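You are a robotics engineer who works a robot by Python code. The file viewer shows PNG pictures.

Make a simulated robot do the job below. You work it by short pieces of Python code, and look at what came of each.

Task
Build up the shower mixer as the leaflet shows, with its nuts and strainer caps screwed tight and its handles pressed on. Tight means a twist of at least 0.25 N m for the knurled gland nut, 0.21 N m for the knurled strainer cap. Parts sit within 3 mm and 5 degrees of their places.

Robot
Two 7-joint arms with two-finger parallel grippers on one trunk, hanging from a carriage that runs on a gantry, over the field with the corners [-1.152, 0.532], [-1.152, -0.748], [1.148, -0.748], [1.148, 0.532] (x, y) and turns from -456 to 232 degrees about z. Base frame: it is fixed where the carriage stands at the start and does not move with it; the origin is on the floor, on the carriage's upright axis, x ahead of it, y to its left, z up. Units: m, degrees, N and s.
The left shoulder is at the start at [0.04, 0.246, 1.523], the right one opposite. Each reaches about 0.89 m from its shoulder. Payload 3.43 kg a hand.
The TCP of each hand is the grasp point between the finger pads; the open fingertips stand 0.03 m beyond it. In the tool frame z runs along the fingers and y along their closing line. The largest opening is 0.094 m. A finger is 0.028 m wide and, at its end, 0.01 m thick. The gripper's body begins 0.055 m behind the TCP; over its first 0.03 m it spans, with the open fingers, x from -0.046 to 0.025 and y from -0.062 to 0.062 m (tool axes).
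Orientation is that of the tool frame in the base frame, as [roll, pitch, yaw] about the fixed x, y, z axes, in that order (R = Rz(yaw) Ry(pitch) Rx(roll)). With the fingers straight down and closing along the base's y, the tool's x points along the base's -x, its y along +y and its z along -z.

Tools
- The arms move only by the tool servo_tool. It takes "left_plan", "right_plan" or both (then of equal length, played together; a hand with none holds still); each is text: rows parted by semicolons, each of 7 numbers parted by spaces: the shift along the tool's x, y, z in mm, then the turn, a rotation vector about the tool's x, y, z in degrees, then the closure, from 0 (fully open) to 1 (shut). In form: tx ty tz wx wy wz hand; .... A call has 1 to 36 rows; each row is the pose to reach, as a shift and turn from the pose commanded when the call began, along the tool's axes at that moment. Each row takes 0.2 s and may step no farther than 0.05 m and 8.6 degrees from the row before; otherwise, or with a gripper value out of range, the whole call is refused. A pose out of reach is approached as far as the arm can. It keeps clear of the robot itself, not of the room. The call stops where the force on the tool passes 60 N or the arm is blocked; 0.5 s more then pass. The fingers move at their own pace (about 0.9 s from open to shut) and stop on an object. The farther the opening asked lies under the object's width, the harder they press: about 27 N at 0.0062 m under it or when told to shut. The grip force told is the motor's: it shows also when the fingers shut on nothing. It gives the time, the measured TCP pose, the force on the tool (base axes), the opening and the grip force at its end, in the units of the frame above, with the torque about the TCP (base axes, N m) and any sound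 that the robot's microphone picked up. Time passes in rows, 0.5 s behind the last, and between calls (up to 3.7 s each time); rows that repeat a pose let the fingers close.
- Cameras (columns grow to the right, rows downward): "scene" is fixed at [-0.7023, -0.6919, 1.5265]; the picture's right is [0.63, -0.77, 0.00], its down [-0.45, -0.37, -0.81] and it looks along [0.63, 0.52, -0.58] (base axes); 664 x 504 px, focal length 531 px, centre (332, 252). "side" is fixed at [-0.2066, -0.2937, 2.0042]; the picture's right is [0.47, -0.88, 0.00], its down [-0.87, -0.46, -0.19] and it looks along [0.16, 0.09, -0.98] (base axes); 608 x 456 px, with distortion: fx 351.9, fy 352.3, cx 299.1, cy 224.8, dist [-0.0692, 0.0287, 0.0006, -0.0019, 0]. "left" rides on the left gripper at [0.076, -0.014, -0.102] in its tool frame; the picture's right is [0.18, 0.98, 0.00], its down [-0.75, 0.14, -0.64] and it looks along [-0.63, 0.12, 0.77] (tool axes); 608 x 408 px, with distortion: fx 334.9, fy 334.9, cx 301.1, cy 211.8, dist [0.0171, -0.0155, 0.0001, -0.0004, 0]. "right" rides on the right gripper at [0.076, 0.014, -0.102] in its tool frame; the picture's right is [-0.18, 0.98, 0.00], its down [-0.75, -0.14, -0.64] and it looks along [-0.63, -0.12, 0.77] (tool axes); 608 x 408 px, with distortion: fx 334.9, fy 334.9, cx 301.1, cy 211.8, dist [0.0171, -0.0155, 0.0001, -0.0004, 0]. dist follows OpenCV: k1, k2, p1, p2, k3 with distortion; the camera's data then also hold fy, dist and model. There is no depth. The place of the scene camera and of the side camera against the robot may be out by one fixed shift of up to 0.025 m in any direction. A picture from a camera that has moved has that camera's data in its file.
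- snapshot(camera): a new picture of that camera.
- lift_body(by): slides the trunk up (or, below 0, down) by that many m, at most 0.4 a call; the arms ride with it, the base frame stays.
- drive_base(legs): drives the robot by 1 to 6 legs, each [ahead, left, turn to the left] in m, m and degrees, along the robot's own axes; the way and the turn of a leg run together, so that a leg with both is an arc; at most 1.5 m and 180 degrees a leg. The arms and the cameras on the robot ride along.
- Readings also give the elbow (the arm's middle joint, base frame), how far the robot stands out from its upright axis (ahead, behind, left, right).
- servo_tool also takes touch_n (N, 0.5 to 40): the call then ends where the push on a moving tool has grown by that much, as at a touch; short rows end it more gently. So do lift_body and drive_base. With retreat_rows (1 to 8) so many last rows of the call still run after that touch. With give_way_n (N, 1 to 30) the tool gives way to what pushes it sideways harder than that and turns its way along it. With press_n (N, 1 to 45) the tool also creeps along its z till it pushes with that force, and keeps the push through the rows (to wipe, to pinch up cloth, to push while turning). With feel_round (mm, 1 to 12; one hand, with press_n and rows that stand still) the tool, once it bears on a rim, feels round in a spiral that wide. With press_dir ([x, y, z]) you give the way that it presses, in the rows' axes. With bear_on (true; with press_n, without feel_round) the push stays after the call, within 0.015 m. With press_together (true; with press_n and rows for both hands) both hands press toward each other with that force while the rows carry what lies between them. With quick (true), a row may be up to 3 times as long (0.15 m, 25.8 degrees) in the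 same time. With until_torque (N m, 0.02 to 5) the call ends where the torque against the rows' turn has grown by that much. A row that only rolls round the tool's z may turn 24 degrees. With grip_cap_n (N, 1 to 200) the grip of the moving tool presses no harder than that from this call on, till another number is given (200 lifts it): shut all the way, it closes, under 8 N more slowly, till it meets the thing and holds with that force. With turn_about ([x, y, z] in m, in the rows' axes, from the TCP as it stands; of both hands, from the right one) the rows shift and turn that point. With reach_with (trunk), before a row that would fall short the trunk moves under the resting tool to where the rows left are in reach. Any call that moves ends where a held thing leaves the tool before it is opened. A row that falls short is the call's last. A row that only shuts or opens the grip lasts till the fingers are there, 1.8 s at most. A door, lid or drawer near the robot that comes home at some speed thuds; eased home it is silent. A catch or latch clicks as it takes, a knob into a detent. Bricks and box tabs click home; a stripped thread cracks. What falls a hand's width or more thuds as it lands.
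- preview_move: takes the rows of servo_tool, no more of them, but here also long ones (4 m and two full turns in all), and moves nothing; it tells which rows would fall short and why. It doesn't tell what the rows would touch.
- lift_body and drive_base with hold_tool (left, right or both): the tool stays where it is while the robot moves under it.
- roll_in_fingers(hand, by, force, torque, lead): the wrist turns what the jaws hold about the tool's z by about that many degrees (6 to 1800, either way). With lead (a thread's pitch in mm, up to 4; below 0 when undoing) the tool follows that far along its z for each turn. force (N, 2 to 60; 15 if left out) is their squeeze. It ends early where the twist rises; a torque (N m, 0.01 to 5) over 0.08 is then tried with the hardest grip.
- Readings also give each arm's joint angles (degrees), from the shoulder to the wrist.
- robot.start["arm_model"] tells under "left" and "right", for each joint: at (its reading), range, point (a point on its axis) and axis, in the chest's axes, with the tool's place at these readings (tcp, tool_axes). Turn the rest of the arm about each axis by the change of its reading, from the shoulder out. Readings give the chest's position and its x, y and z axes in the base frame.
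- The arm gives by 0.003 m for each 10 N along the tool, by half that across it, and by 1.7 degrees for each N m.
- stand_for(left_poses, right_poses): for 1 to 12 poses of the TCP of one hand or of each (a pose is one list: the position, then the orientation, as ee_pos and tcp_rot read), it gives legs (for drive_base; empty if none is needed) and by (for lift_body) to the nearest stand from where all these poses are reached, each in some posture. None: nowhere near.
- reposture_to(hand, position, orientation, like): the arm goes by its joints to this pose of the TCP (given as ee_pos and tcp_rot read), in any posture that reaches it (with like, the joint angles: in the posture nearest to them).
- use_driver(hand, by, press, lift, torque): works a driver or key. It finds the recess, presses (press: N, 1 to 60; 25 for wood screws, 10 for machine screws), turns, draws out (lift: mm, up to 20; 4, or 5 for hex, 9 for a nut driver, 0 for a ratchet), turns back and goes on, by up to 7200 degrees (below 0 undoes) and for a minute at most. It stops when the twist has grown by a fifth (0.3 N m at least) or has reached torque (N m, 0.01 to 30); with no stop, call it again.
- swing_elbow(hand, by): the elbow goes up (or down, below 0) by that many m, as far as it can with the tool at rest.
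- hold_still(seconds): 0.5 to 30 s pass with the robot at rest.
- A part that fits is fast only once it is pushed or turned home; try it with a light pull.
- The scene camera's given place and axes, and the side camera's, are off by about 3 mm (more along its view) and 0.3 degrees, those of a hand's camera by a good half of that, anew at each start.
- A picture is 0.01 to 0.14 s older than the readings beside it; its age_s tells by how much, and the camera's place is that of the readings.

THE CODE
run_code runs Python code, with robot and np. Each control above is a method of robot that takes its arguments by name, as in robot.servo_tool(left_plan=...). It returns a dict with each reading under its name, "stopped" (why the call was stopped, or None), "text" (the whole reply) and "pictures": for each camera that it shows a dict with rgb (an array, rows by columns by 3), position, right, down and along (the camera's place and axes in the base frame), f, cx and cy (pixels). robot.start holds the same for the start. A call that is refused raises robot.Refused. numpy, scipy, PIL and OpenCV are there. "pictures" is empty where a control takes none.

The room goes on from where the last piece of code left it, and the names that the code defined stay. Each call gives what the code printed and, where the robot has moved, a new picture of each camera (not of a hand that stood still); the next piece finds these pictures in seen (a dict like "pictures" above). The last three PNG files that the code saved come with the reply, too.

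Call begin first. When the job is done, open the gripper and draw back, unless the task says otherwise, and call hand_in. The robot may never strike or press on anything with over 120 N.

Request:
begin()

```text
The code runs in /workdir/runs/start0.
time: 0.0
left_ee_pos: [0.5294, -0.0743, 1.1576]
left_tcp_rot: [-180.0, 0.0, 179.9]
left_wrist_force: [-1.2, -0.1, 0.0]
left_moment: [-0.01, -0.02, -0.01]
left_finger_gap: 0.0942
left_gripper_force: 0.0
left_joint angles: [34.4, -18.1, -34.5, 68.3, 21.5, -107.4, 17.3]
left_elbow: [0.2394, 0.1214, 1.2759]
right_ee_pos: [0.3288, -0.4088, 1.1868]
right_tcp_rot: [180.0, 0.0, -180.0]
right_wrist_force: [0.1, -0.7, 0.2]
right_moment: [-0.04, -0.04, 0.0]
right_finger_gap: 0.0941
right_gripper_force: 0.0
right_joint angles: [-38.5, 109.0, 14.2, 126.0, -60.5, -2.4, 134.0]
right_elbow: [0.136, -0.563, 1.5952]
trunk travel left (down, up): [-0.676, 0.105]
robot x, y, heading: [0.0002, 0.0001, 0.0]
stands out: [0.578, 0.094, 0.318, 0.646]
chest position: [-0.0008, -0.0018, 1.524]
chest axes: [[1.0, 0.0, 0.0], [0.0, 1.0, 0.0], [0.0, 0.0, 1.0]]
at 0 s; pictures: scene, right, left, side
```

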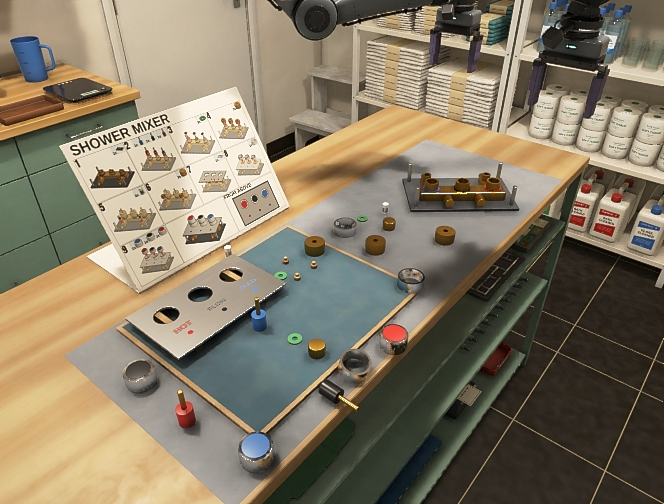

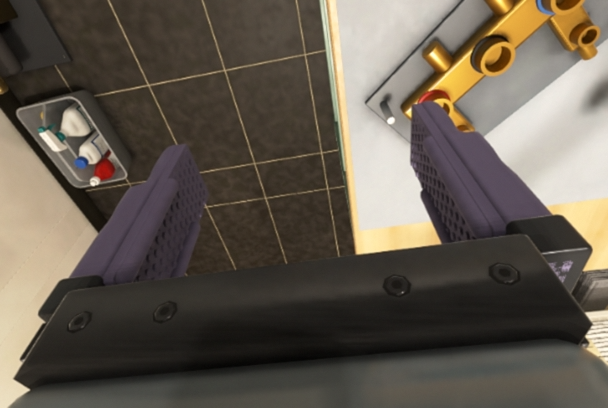

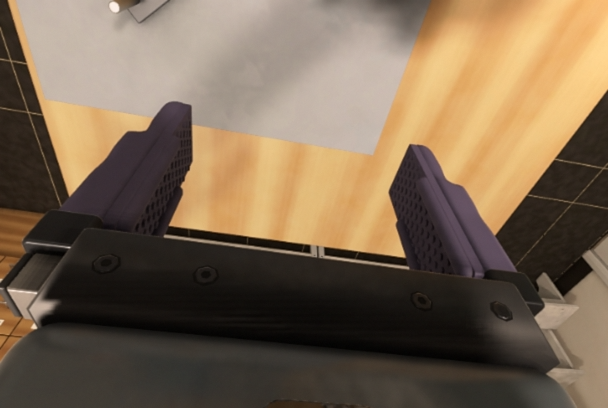

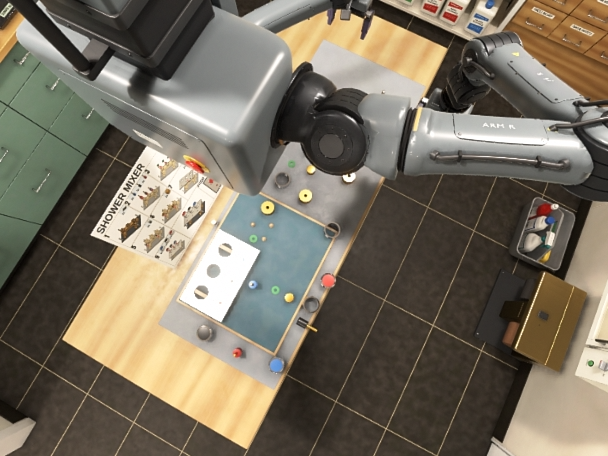

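```python
from PIL import Image
import cv2, json
print(robot.start.keys())
print(json.dumps(robot.start['arm_model'], default=str))
P=robot.start['pictures']
for k,v in P.items():
    print(k,{a:b for a,b in v.items() if a!='rgb'})
im=Image.fromarray(P['scene']['rgb'])
im.crop((50,80,300,300)).resize((1250,1100),Image.LANCZOS).save('a.png')
im.crop((100,140,580,490)).resize((1440,1050),Image.LANCZOS).save('b.png')
```

```text
dict_keys(['stopped', 'text', 'time', 'left_ee_pos', 'left_tcp_rot', 'left_wrist_force', 'left_moment', 'left_finger_gap', 'left_gripper_force', 'left_joint angles', 'left_elbow', 'right_ee_pos', 'right_tcp_rot', 'right_wrist_force', 'right_moment', 'right_finger_gap', 'right_gripper_force', 'right_joint angles', 'right_elbow', 'trunk travel left (down, up)', 'robot x, y, heading', 'stands out', 'chest position', 'chest axes', 'pictures', 'arm_model'])
{"left": {"at": [34.45, -18.06, -34.49, 68.31, 21.53, -107.38, 17.33], "range": [[-66.0, 170.0], [-23.0, 147.0], [-147.0, 147.0], [2.0, 144.0], [-84.0, 84.0], [-115.0, 115.0], [-172.0, 172.0]], "point": [[0.04, 0.1732, 0.0], [0.04, 0.2462, 0.0], [0.0947, 0.2147, -0.0797], [0.2403, 0.1243, -0.2465], [0.4582, -0.0525, -0.1977], [0.5294, -0.0747, -0.1743], [0.5294, -0.0747, -0.2293]], "axis": [[0.0, -1.0, 0.0], [0.8247, 0.0, 0.5656], [-0.5378, 0.3099, 0.784], [-0.6115, -0.7836, -0.1097], [-0.2853, 0.089, 0.9543], [-0.2979, -0.9546, 0.0], [-0.0001, 0.0, 1.0]], "slides": [false, false, false, false, false, false, false], "tcp": [0.5294, -0.0747, -0.3643], "tool_axes": [[-1.0, 0.0, -0.0001], [0.0, 1.0, 0.0], [0.0001, 0.0, -1.0]]}, "right": {"at": [-38.51, 109.03, 14.15, 125.96, -60.5, -2.4, 134.04], "range": [[-66.0, 170.0], [-23.0, 147.0], [-147.0, 147.0], [2.0, 144.0], [-84.0, 84.0], [-115.0, 115.0], [-172.0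, 172.0]], "point": [[0.04, -0.1732, 0.0], [0.04, -0.2462, 0.0], [0.0606, -0.3423, 0.0259], [0.137, -0.564, 0.0732], [0.3318, -0.4111, -0.0673], [0.3295, -0.4087, -0.1454], [0.3295, -0.4087, -0.2004]], "axis": [[0.0, -1.0, 0.0], [-0.7825, 0.0, 0.6226], [0.203, -0.9454, 0.2551], [0.3794, 0.3161, 0.8696], [0.6943, -0.7185, -0.0418], [0.7191, 0.6949, 0.0], [0.0001, -0.0001, -1.0]], "slides": [false, false, false, false, false, false, false], "tcp": [0.3295, -0.4087, -0.3354], "tool_axes": [[-1.0, 0.0004, -0.0001], [0.0004, 1.0, -0.0001], [0.0001, -0.0001, -1.0]]}}
scene {'position': array([-0.7023, -0.6919,  1.5265]), 'right': array([ 0.6336, -0.7737,  0.    ]), 'down': array([-0.4501, -0.3686, -0.8133]), 'along': array([ 0.6293,  0.5153, -0.5818]), 'f': 531.0, 'cx': 332.0, 'cy': 252.0, 'age_s': 0.114}
right {'position': array([ 0.2534, -0.3942,  1.2892]), 'right': array([ 0.1833,  0.983 , -0.001 ]), 'down': array([ 0.7529, -0.1397,  0.6432]), 'along': array([ 0.6321, -0.1187, -0.7657]), 'f': 334.9, 'cx': 301.1, 'cy': 211.8, 'fy': 334.9, 'dist': array([ 0.0171, -0.0155,  0.0001, -0.0004,  0.    ]), 'model': 'radial', 'age_s': 0.096}
left {'position': array([ 0.4533, -0.0891,  1.2612]), 'right': array([-0.183 ,  0.9831, -0.0012]), 'down': array([0.7534, 0.141 , 0.6423]), 'along': array([ 0.6316,  0.1166, -0.7664]), 'f': 334.9, 'cx': 301.1, 'cy': 211.8, 'fy': 334.9, 'dist': array([ 0.0171, -0.0155,  0.0001, -0.0004,  0.    ]), 'model': 'radial', 'age_s': 0.122}
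side {'position': array([-0.2066, -0.2937,  2.0042]), 'right': array([ 0.466 , -0.8848,  0.    ]), 'down': array([-0.8694, -0.4579, -0.1857]), 'along': array([ 0.1643,  0.0865, -0.9826]), 'f': 351.9, 'cx': 299.1, 'cy': 224.8, 'fy': 352.3, 'dist': array([-0.0692,  0.0287,  0.0006, -0.0019,  0.    ]), 'model': 'radial', 'age_s': 0.099}
at 0 s; pictures: a.png, b.png
```

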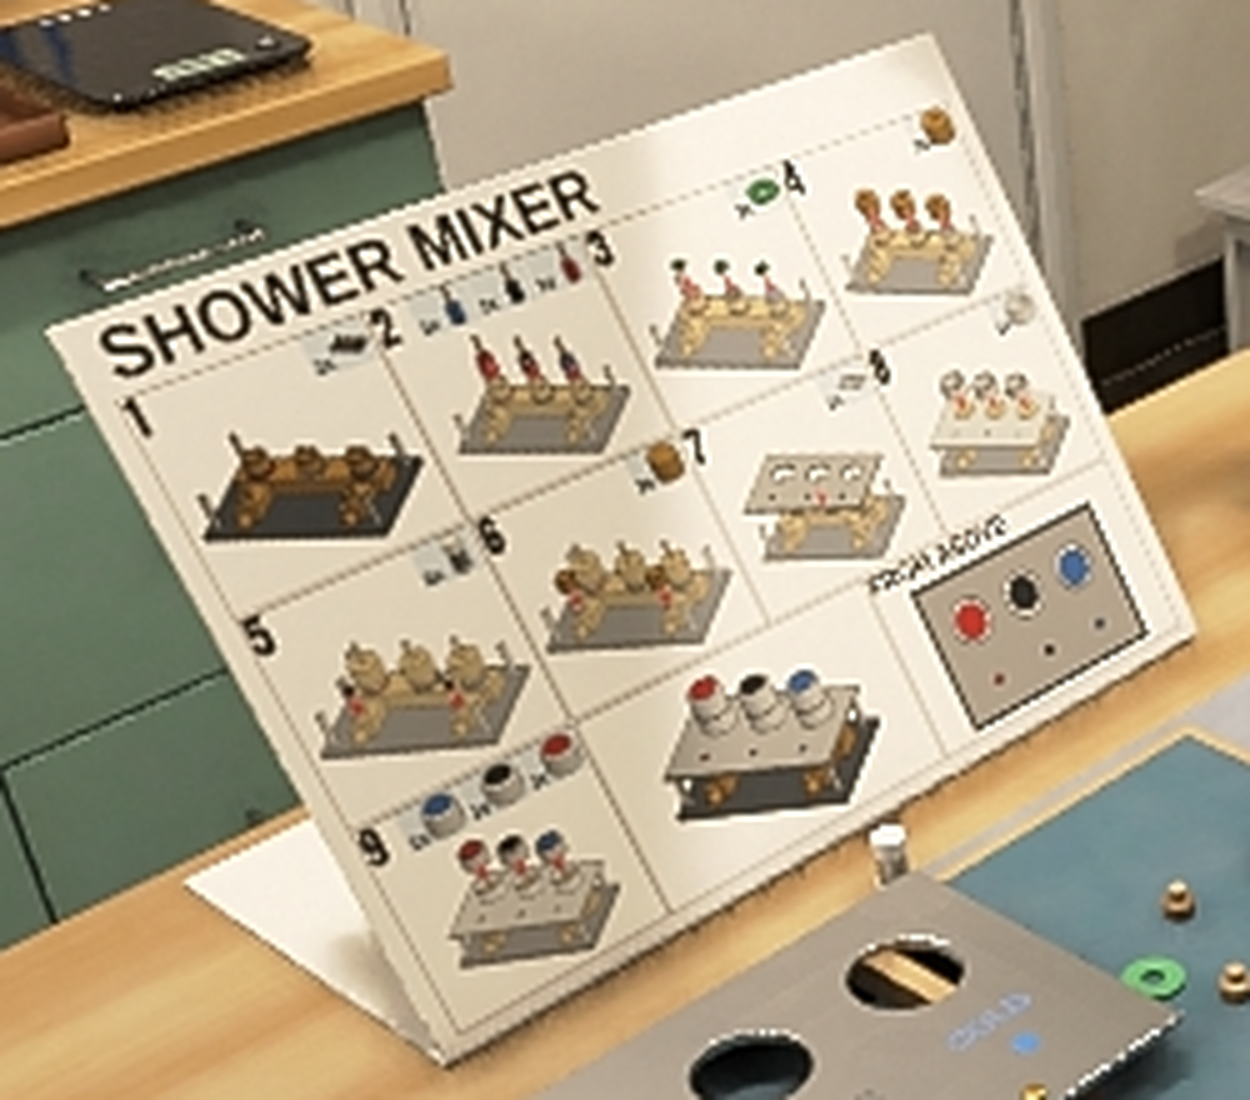

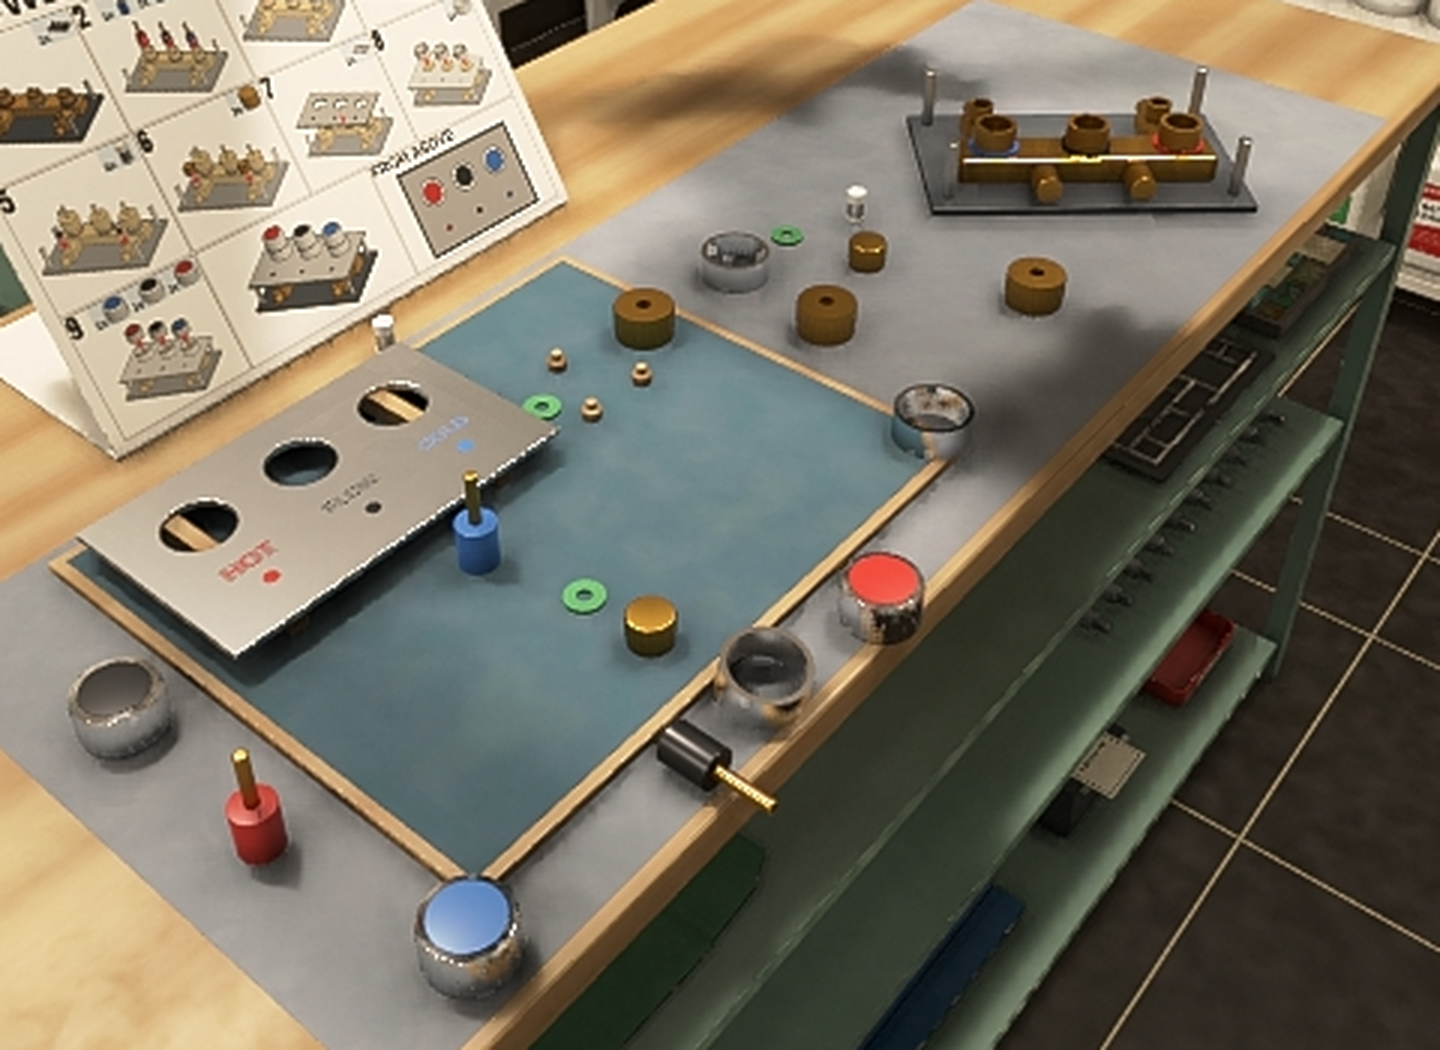

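```python
from scipy.spatial.transform import Rotation as Rot
def ray(c,u,v):
    fx=c['f'];fy=c.get('fy',fx)
    K=np.array([[fx,0,c['cx']],[0,fy,c['cy']],[0,0,1.]])
    d=c.get('dist',None)
    if d is not None:
        p=cv2.undistortPoints(np.array([[[u,v]]],float),K,np.array(d,float))[0,0]
    else: p=[(u-c['cx'])/fx,(v-c['cy'])/fy]
    r=np.array(c['right'])*p[0]+np.array(c['down'])*p[1]+np.array(c['along'])
    return np.array(c['position'],float),r/np.linalg.norm(r)
def onz(c,u,v,z):
    o,r=ray(c,u,v); return o+r*(z-o[2])/r[2]
def proj(c,X):
    X=np.atleast_2d(np.array(X,float))-c['position']
    Q=np.stack([X@c['right'],X@c['down'],X@c['along']],1)
    fx=c['f'];fy=c.get('fy',fx)
    K=np.array([[fx,0,c['cx']],[0,fy,c['cy']],[0,0,1.]])
    d=np.array(c.get('dist',np.zeros(5)),float)
    return cv2.projectPoints(Q,np.zeros(3),np.zeros(3),K,d)[0][:,0,:].squeeze()
def tri(obs):
    A=np.zeros((3,3));b=np.zeros(3);L=[]
    for c,u,v in obs:
        o,r=ray(c,u,v);M=np.eye(3)-np.outer(r,r);A+=M;b+=M@o;L.append((o,M))
    X=np.linalg.solve(A,b)
    return X,[float(np.linalg.norm(M@(X-o))) for o,M in L]
np.set_printoptions(precision=4,suppress=True,linewidth=150)
S=P['scene'];D=P['side']
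for n,a,b in [('washer',(294.5,338.5),(275.5,290)),('washer2',(281,275.5),(253.5,238.5)),('washer3',(362,218.5),(291.5,164)),('red h',(394.5,332.5),(328.5,281)),('blue h',(255.5,445),(277.5,366)),('nut',(314,241),(267.5,207))]:
    print(n,tri([(S,*a),(D,*b)]))
Image.fromarray(D['rgb']).crop((60,100,400,420)).resize((1360,1280),Image.LANCZOS).save('a.png')
```

```text
washer (array([-0.2373, -0.2268,  0.876 ]), [0.0009465306599260616, 0.0009465306599259743])
washer2 (array([-0.1254, -0.0861,  0.8754]), [0.0019919733710011076, 0.0019919733710010317])
washer3 (array([ 0.1595, -0.0742,  0.8661]), [0.0022417901264616697, 0.002241790126461841])
red h (array([-0.1353, -0.3616,  0.8964]), [0.0015333719949658707, 0.0015333719949658874])
blue h (array([-0.4335, -0.3394,  0.8978]), [0.0008151318594957578, 0.0008151318594956546])
nut (array([-0.0166, -0.0798,  0.898 ]), [0.0014086333970319556, 0.0014086333970319807])
at 0 s; pictures: a.png
```

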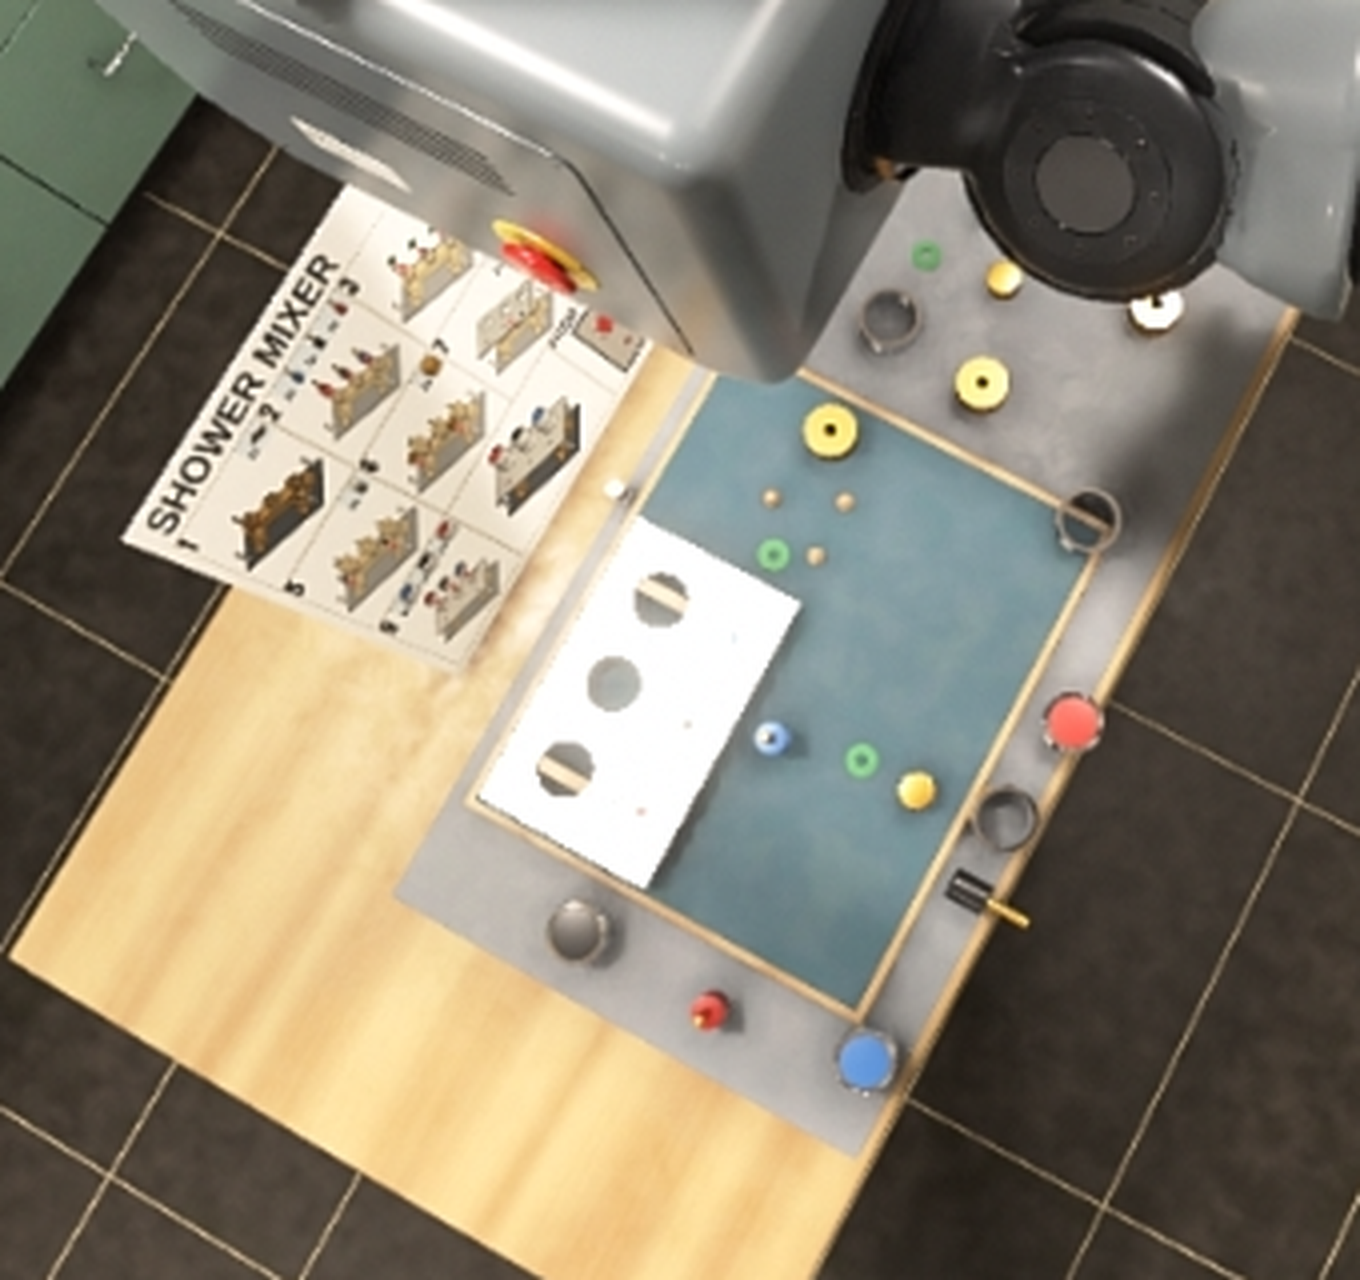

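```python
def sp(x,y): return (100+x/3,140+y/3)
for n,p,z in [('cart red',(257,850),.868),('cart blue',(478,560),.875),('cart black',(692,755),.878),('h black?',(120,685),.897),('ring1',(765,660),.893),('ring2',(933,405),.893),('ring3',(735,248),.893),('cap1',(650,610),.89),('cap2',(868,242),.885),('nut1',(643,302),.898),('nut2',(826,298),.89),('nut3',(1036,270),.89),('str1',(383,320),.892),('str2',(856,190),.892),
 ('base c1',(908,118),.87),('base c2',(932,210),.87),('base c3',(1256,208),.87),('base c4',(1215,116),.87),('sock b',(995,124),.92),('sock k',(1088,122),.92),('sock r',(1180,122),.92),
 ('plate1',(78,540),.895),('plate2',(236,656),.895),('plate3',(560,430),.895),('plate4',(402,345),.895),('leaf bl',(120,455),.865),('leaf br',(566,204),.865)]:
    print(n,onz(S,*sp(*p),z))
print(tri([(S,59.5,145.5),(D,60+122/4,100+540/4)]))
print(tri([(S,138.5,292),(D,60+462/4,100+668/4)]))
print(robot.stand_for(right_poses=[[0.3,-0.25,0.95,180,0,-90],[-0.43,-0.3,0.9,180,0,-90]]))
```

```text
cart red [-0.4609 -0.2164  0.868 ]
cart blue [-0.2537 -0.1591  0.875 ]
cart black [-0.2872 -0.3494  0.878 ]
h black? [-0.4525 -0.1002  0.897 ]
ring1 [-0.2231 -0.347   0.893 ]
ring2 [ 0.0206 -0.2974  0.893 ]
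ring3 [ 0.0879 -0.0822  0.893 ]
cap1 [-0.2317 -0.2736  0.89  ]
cap2 [ 0.1681 -0.1469  0.885 ]
nut1 [-0.0144 -0.0807  0.898 ]
nut2 [ 0.0806 -0.1702  0.89  ]
nut3 [ 0.2072 -0.2675  0.89  ]
str1 [-0.1389  0.0503  0.892 ]
str2 [ 0.2161 -0.1023  0.892 ]
base c1 [ 0.3794 -0.0462  0.87  ]
base c2 [ 0.2603 -0.1466  0.87  ]
base c3 [ 0.4268 -0.345   0.87  ]
base c4 [ 0.5533 -0.2526  0.87  ]
sock b [ 0.3327 -0.1551  0.92  ]
sock k [ 0.3831 -0.2113  0.92  ]
sock r [ 0.4301 -0.2687  0.92  ]
plate1 [-0.4023  0.0154  0.895 ]
plate2 [-0.4007 -0.1286  0.895 ]
plate3 [-0.1522 -0.1308  0.895 ]
plate4 [-0.1533  0.0146  0.895 ]
leaf bl [-0.3249  0.0983  0.865 ]
leaf br [0.0884 0.0912 0.865 ]
(array([-0.3309,  0.2413,  1.1315]), [0.0018347303090302507, 0.0018347303090301293])
(array([-0.3271,  0.0971,  0.866 ]), [0.0014339738700513136, 0.0014339738700512939])
{'stopped': None, 'text': 'legs: []\nby: -0.2', 'legs': [], 'by': -0.2, 'pictures': {}}
at 0 s; pictures: scene, side
```

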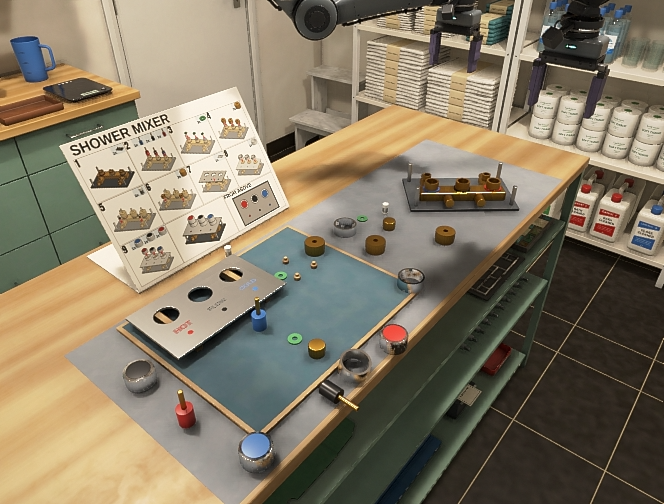

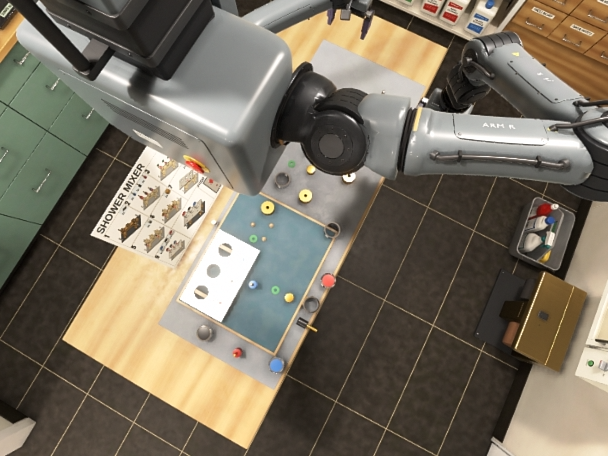

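```python
from scipy.optimize import least_squares
AM=robot.start['arm_model']
def fk(h,q):
    m=AM[h];R=np.eye(3);t=np.zeros(3);pts=[]
    for i in range(7):
        a=np.array(m['axis'][i]);a=a/np.linalg.norm(a);p=np.array(m['point'][i])
        pts.append(R@p+t)
        Ri=Rot.from_rotvec(a*np.radians(q[i]-m['at'][i])).as_matrix()
        t=R@(p-Ri@p)+t;R=R@Ri
    return R@np.array(m['tcp'])+t, R@np.array(m['tool_axes']).T, pts
def RPY(r): return Rot.from_euler('xyz',r,degrees=True).as_matrix()
def toRPY(R): return Rot.from_matrix(R).as_euler('xyz',degrees=True)
def ik(h,p,R,q0,w=0.002):
    rg=np.array(AM[h]['range']);mid=rg.mean(1);hw=(rg[:,1]-rg[:,0])/2
    def f(q):
        P_,R_,_=fk(h,q)
        return np.r_[(P_-p)*10,Rot.from_matrix(R_.T@R).as_rotvec()*2,w*10*((q-mid)/hw)**3]
    s=least_squares(f,np.clip(q0,rg[:,0]+1,rg[:,1]-1),bounds=(rg[:,0],rg[:,1]))
    return s.x,np.linalg.norm(s.fun[:6])
rng=np.random.default_rng(0)
for p in [(0.4,-0.15,-0.45),(0.35,-0.1,-0.55),(0.45,0,-0.4)]:
    sols=[]
    rg=np.array(AM['right']['range'])
    for k in range(15):
        q,e=ik('right',np.array(p),RPY([180,0,180]),rng.uniform(rg[:,0],rg[:,1]))
        if e<0.01 and not any(np.abs(q-s).max()<8 for s in sols): sols.append(q)
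    for q in sols: print(p,q.round(0),fk('right',q)[2][3])
```

```text
(0.4, -0.15, -0.45) [  78.   33. -109.  105.  -68.  -16.  160.] [ 0.3322 -0.4042 -0.0738]
(0.35, -0.1, -0.55) [ -6.   5. -31.  99.  25. -92.   7.] [ 0.0304 -0.2576 -0.3399]
(0.35, -0.1, -0.55) [ 54.  26. -96.  94. -68. -33. 152.] [ 0.2943 -0.3678 -0.1906]
(0.45, 0, -0.4) [  86.    7. -109.   86.  -71.   -3.  169.] [ 0.3781 -0.2581 -0.0365]
(0.45, 0, -0.4) [  19.   -4.  -39.   93.   23. -112.   17.] [ 0.1719 -0.2012 -0.3104]
at 0 s; pictures: none, as the robot has not moved
```

```python
r=robot.drive_base(legs=[[0,-0.42,0],[0,0,90],[-0.2,0.1,0]])
print(r['text'])
```

```text
time: 7.9
left_ee_pos: [-0.0282, -0.0919, 1.1577]
left_tcp_rot: [179.9, 0.0, -89.1]
left_wrist_force: [0.1, -0.5, 0.0]
left_moment: [0.01, -0.01, 0.01]
left_finger_gap: 0.0942
left_gripper_force: 0.1
left_joint angles: [34.5, -18.1, -34.5, 68.3, 21.5, -107.4, 17.3]
left_elbow: [-0.2236, -0.3845, 1.276]
right_ee_pos: [0.3082, -0.2862, 1.187]
right_tcp_rot: [-180.0, 0.0, -89.2]
right_wrist_force: [0.5, 0.5, 0.2]
right_moment: [0.0, -0.02, 0.0]
right_finger_gap: 0.0941
right_gripper_force: 0.2
right_joint angles: [-38.5, 109.0, 14.2, 126.0, -60.5, -2.4, 134.0]
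right_elbow: [0.4688, -0.4725, 1.5932]
trunk travel left (down, up): [-0.676, 0.105]
robot x, y, heading: [-0.0926, -0.622, 90.9]
stands out: [0.578, 0.094, 0.319, 0.646]
chest position: [-0.0954, -0.622, 1.5237]
chest axes: [[-0.0138, 0.9999, -0.0002], [-0.9999, -0.0138, 0.0001], [0.0001, 0.0002, 1.0]]
at 8 s; pictures: scene, right, left, side
```

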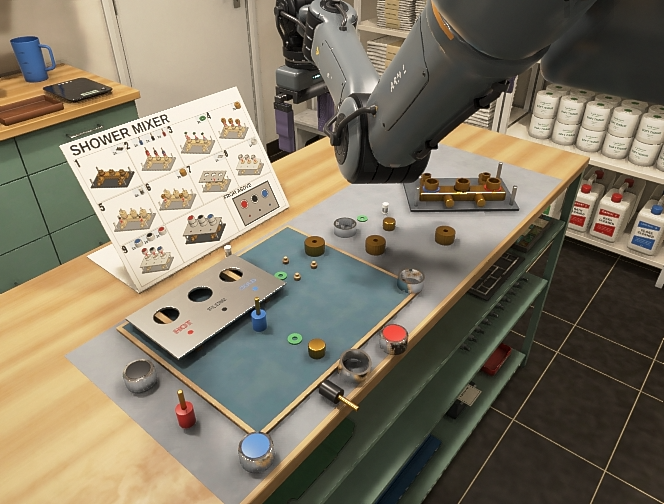

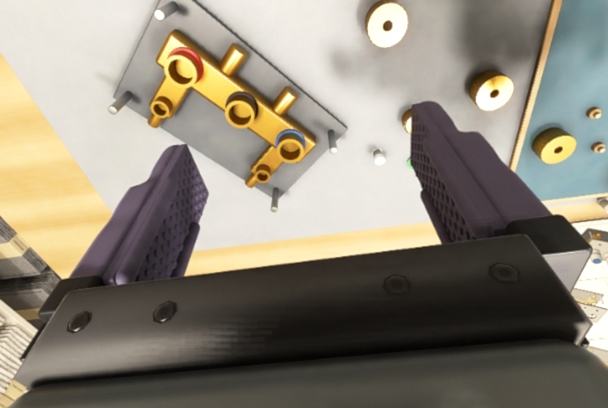

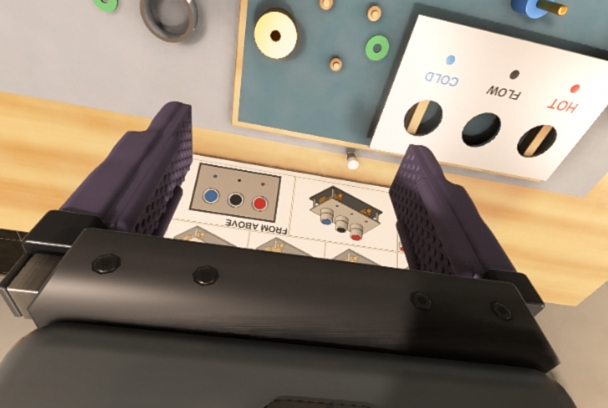

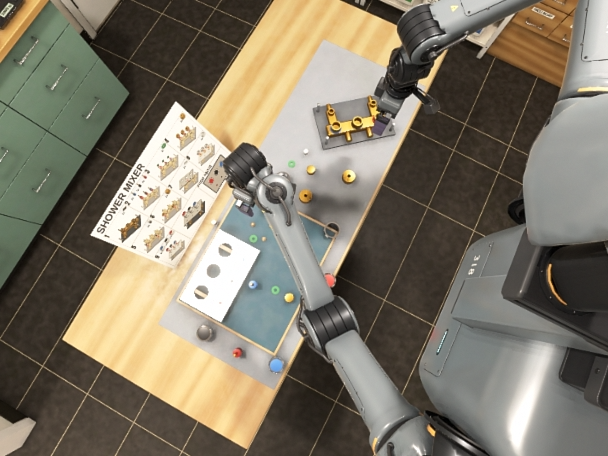

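```python
st=dict(r)
CL={'left':0.0,'right':0.0}
def upd(r):
    for k,v in r.items():
        if k not in('pictures',): st[k]=v
    return r
def pose(h): return np.array(st[h+'_ee_pos'],float),RPY(st[h+'_tcp_rot'])
def brief(r,h):
    s='%s pos %s rot %s F %s M %s gap %.4f g %.1f q %s'%(h,np.array(r[h+'_ee_pos']),r[h+'_tcp_rot'],r[h+'_wrist_force'],r[h+'_moment'],r[h+'_finger_gap'],r[h+'_gripper_force'],np.round(r[h+'_joint angles']).astype(int))
    if r.get('stopped'): s+='\n  STOPPED: '+str(r['stopped'])
    known=('time','left_','right_','trunk travel','robot x','stands out','chest ')
    ex=[l for l in r['text'].split('\n') if l.strip() and not l.startswith(known)]
    if ex: s+='\n  >> '+' | '.join(ex)
    print(s)
def fmt(rows): return '; '.join(' '.join('%.3f'%x for x in row) for row in rows)
def mkrows(h,p,R,cl=None,step=0.04,astep=7.5,nmin=1):
    p0,R0=pose(h)
    if p is None: p=p0
    if R is None: R=R0
    d=R0.T@(np.array(p,float)-p0);w=np.degrees(Rot.from_matrix(R0.T@R).as_rotvec())
    n=int(max(nmin,np.ceil(np.linalg.norm(d)/step),np.ceil(np.linalg.norm(w)/astep)))
    c=CL[h] if cl is None else cl
    return [list(d*1000*(i/n))+list(w*(i/n))+[c] for i in range(1,n+1)]
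def servo(h,rows,q=False,**kw):
    r=robot.servo_tool(**{h+'_plan':fmt(rows)},**kw);upd(r);CL[h]=rows[-1][6]
    if not q or r.get('stopped'): brief(r,h)
    return r
def goto(h,p=None,R=None,cl=None,step=0.04,astep=7.5,q=False,**kw):
    if p is None: p=pose(h)[0]
    if R is None: R=pose(h)[1]
    while True:
        rows=mkrows(h,p,R,cl,step,astep)
        if len(rows)<=36: return servo(h,rows,q,**kw)
        r=servo(h,rows[:36],True,**kw)
        if r.get('stopped'): return r
def down(yaw): # yaw = world direction in which the camera looks (tool -x)
    return RPY([180,0,yaw+180])
def tilt(yaw,t): # fingers tilted forward by t
    return down(yaw)@Rot.from_euler('y',-t,degrees=True).as_matrix()
print(tilt(90,35))
def snap(h):
    return robot.snapshot(camera=h)['pictures'][h]
def show(c,name='a.png',box=None,s=2,rot=False):
    im=Image.fromarray(c['rgb'])
    if box: im=im.crop(box)
    im=im.resize((int(im.width*s),int(im.height*s)),Image.BICUBIC)
    if rot: im=im.rotate(180)
    im.save(name)
print(robot.preview_move(left_plan=fmt(mkrows('left',[-0.12,-0.06,1.10],tilt(90,40),step=1,astep=90)))['text'])
```

```text
[[-0.     -1.      0.    ]
 [-0.8192  0.      0.5736]
 [-0.5736  0.     -0.8192]]
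every row is in reach
at 8 s; pictures: scene, side
```

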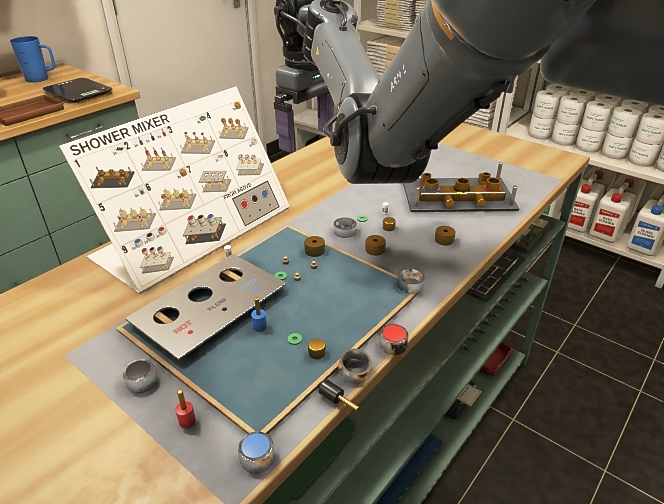

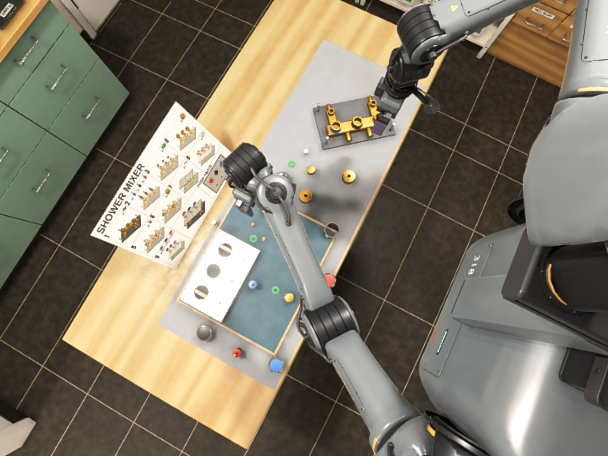

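```python
r=goto('left',[-0.12,0.0,1.10],tilt(90,42))
c=snap('left');show(c,s=2.5,rot=True)
```

```text
left pos [-0.1184  0.0009  1.1024] rot [-179.6, 42.1, -89.9] F [-0.7, 0.3, 0.4] M [-0.01, -0.04, 0.0] gap 0.0942 g 0.0 q [ 25   0 -43  77  24 -62  20]
  >> left joints allow a turn about the tool's z of: [350.0, -40.0]
at 10 s; pictures: scene, left, side, a.png
```

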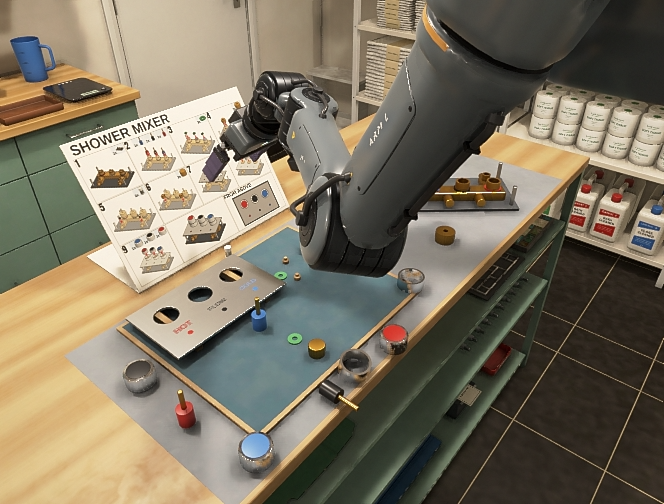

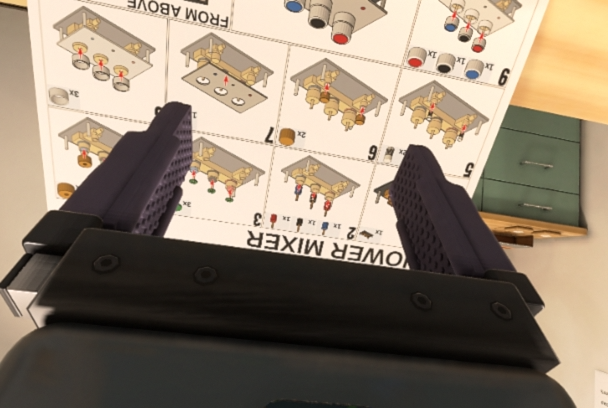

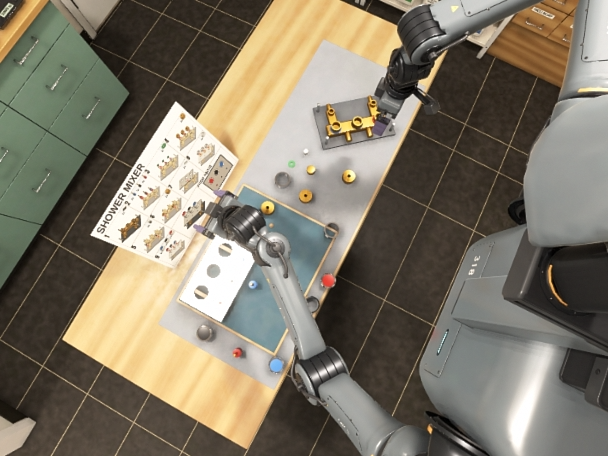

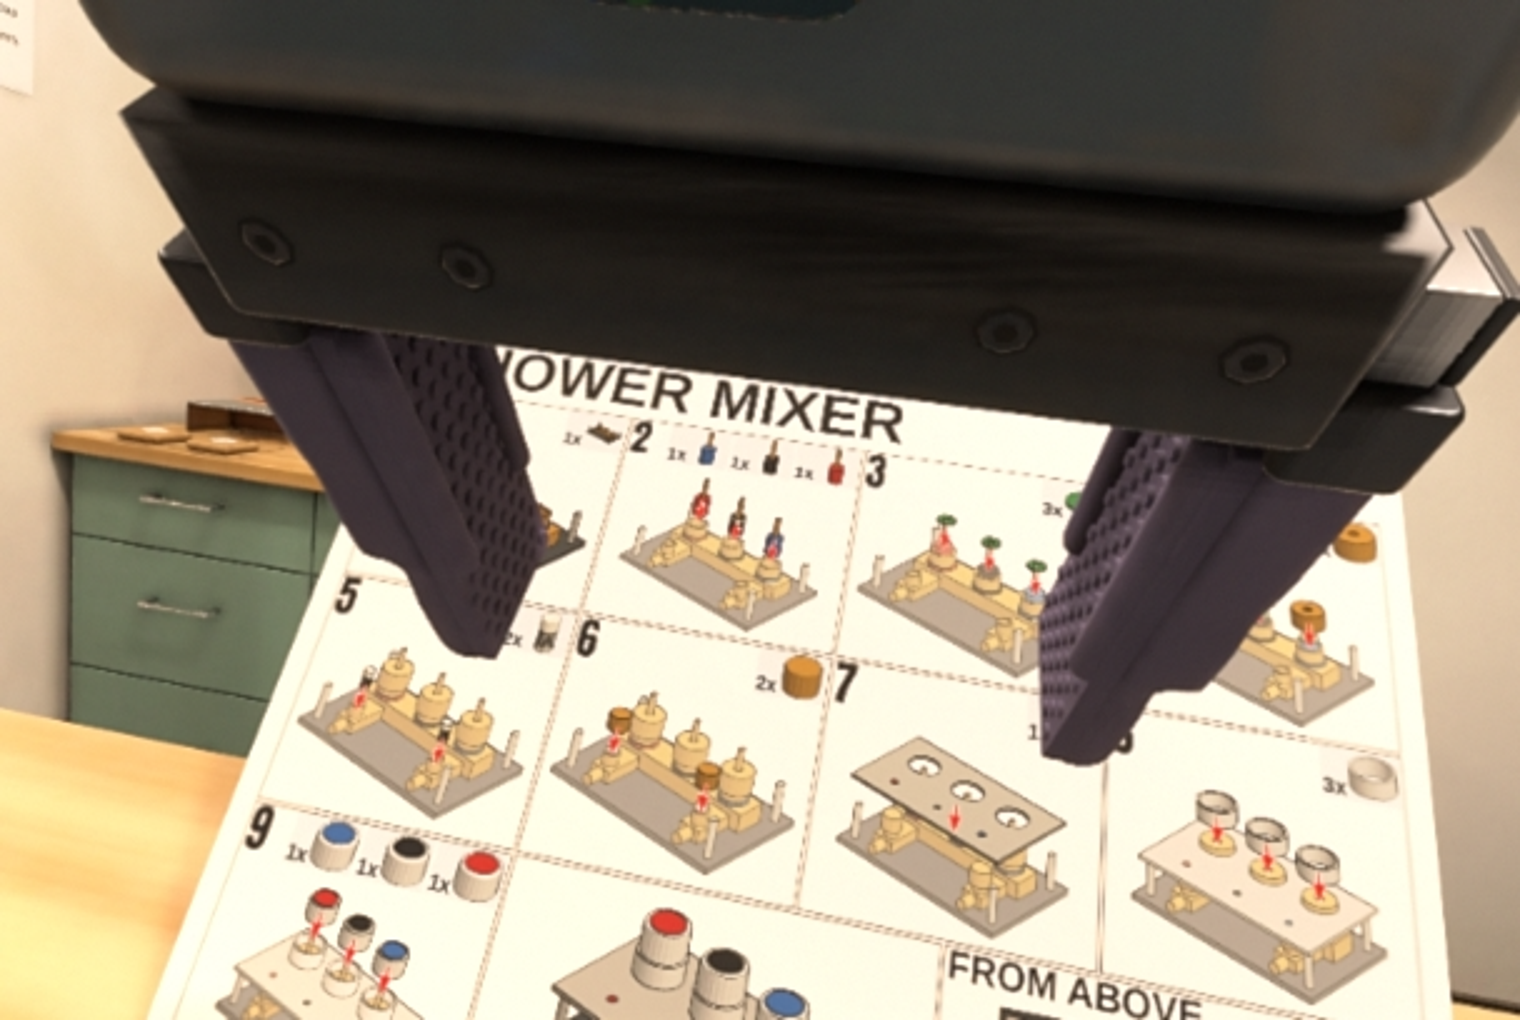

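```python
r=goto('left',[-0.23,0.085,1.06],tilt(90,42),q=True)
c=snap('left');show(c,'a.png',box=(0,0,608,260),s=2.5,rot=True)
r=goto('left',[-0.2,0.12,1.12],tilt(90,50),q=True)
c=snap('left');show(c,'b.png',box=(0,0,608,260),s=2.5,rot=True)
r=goto('left',[-0.03,0.12,1.12],tilt(90,50),q=True)
c=snap('left');show(c,'c.png',box=(0,0,608,260),s=2.5,rot=True)
```

```text
at 14 s; pictures: scene, left, side, a.png, b.png, c.png
```

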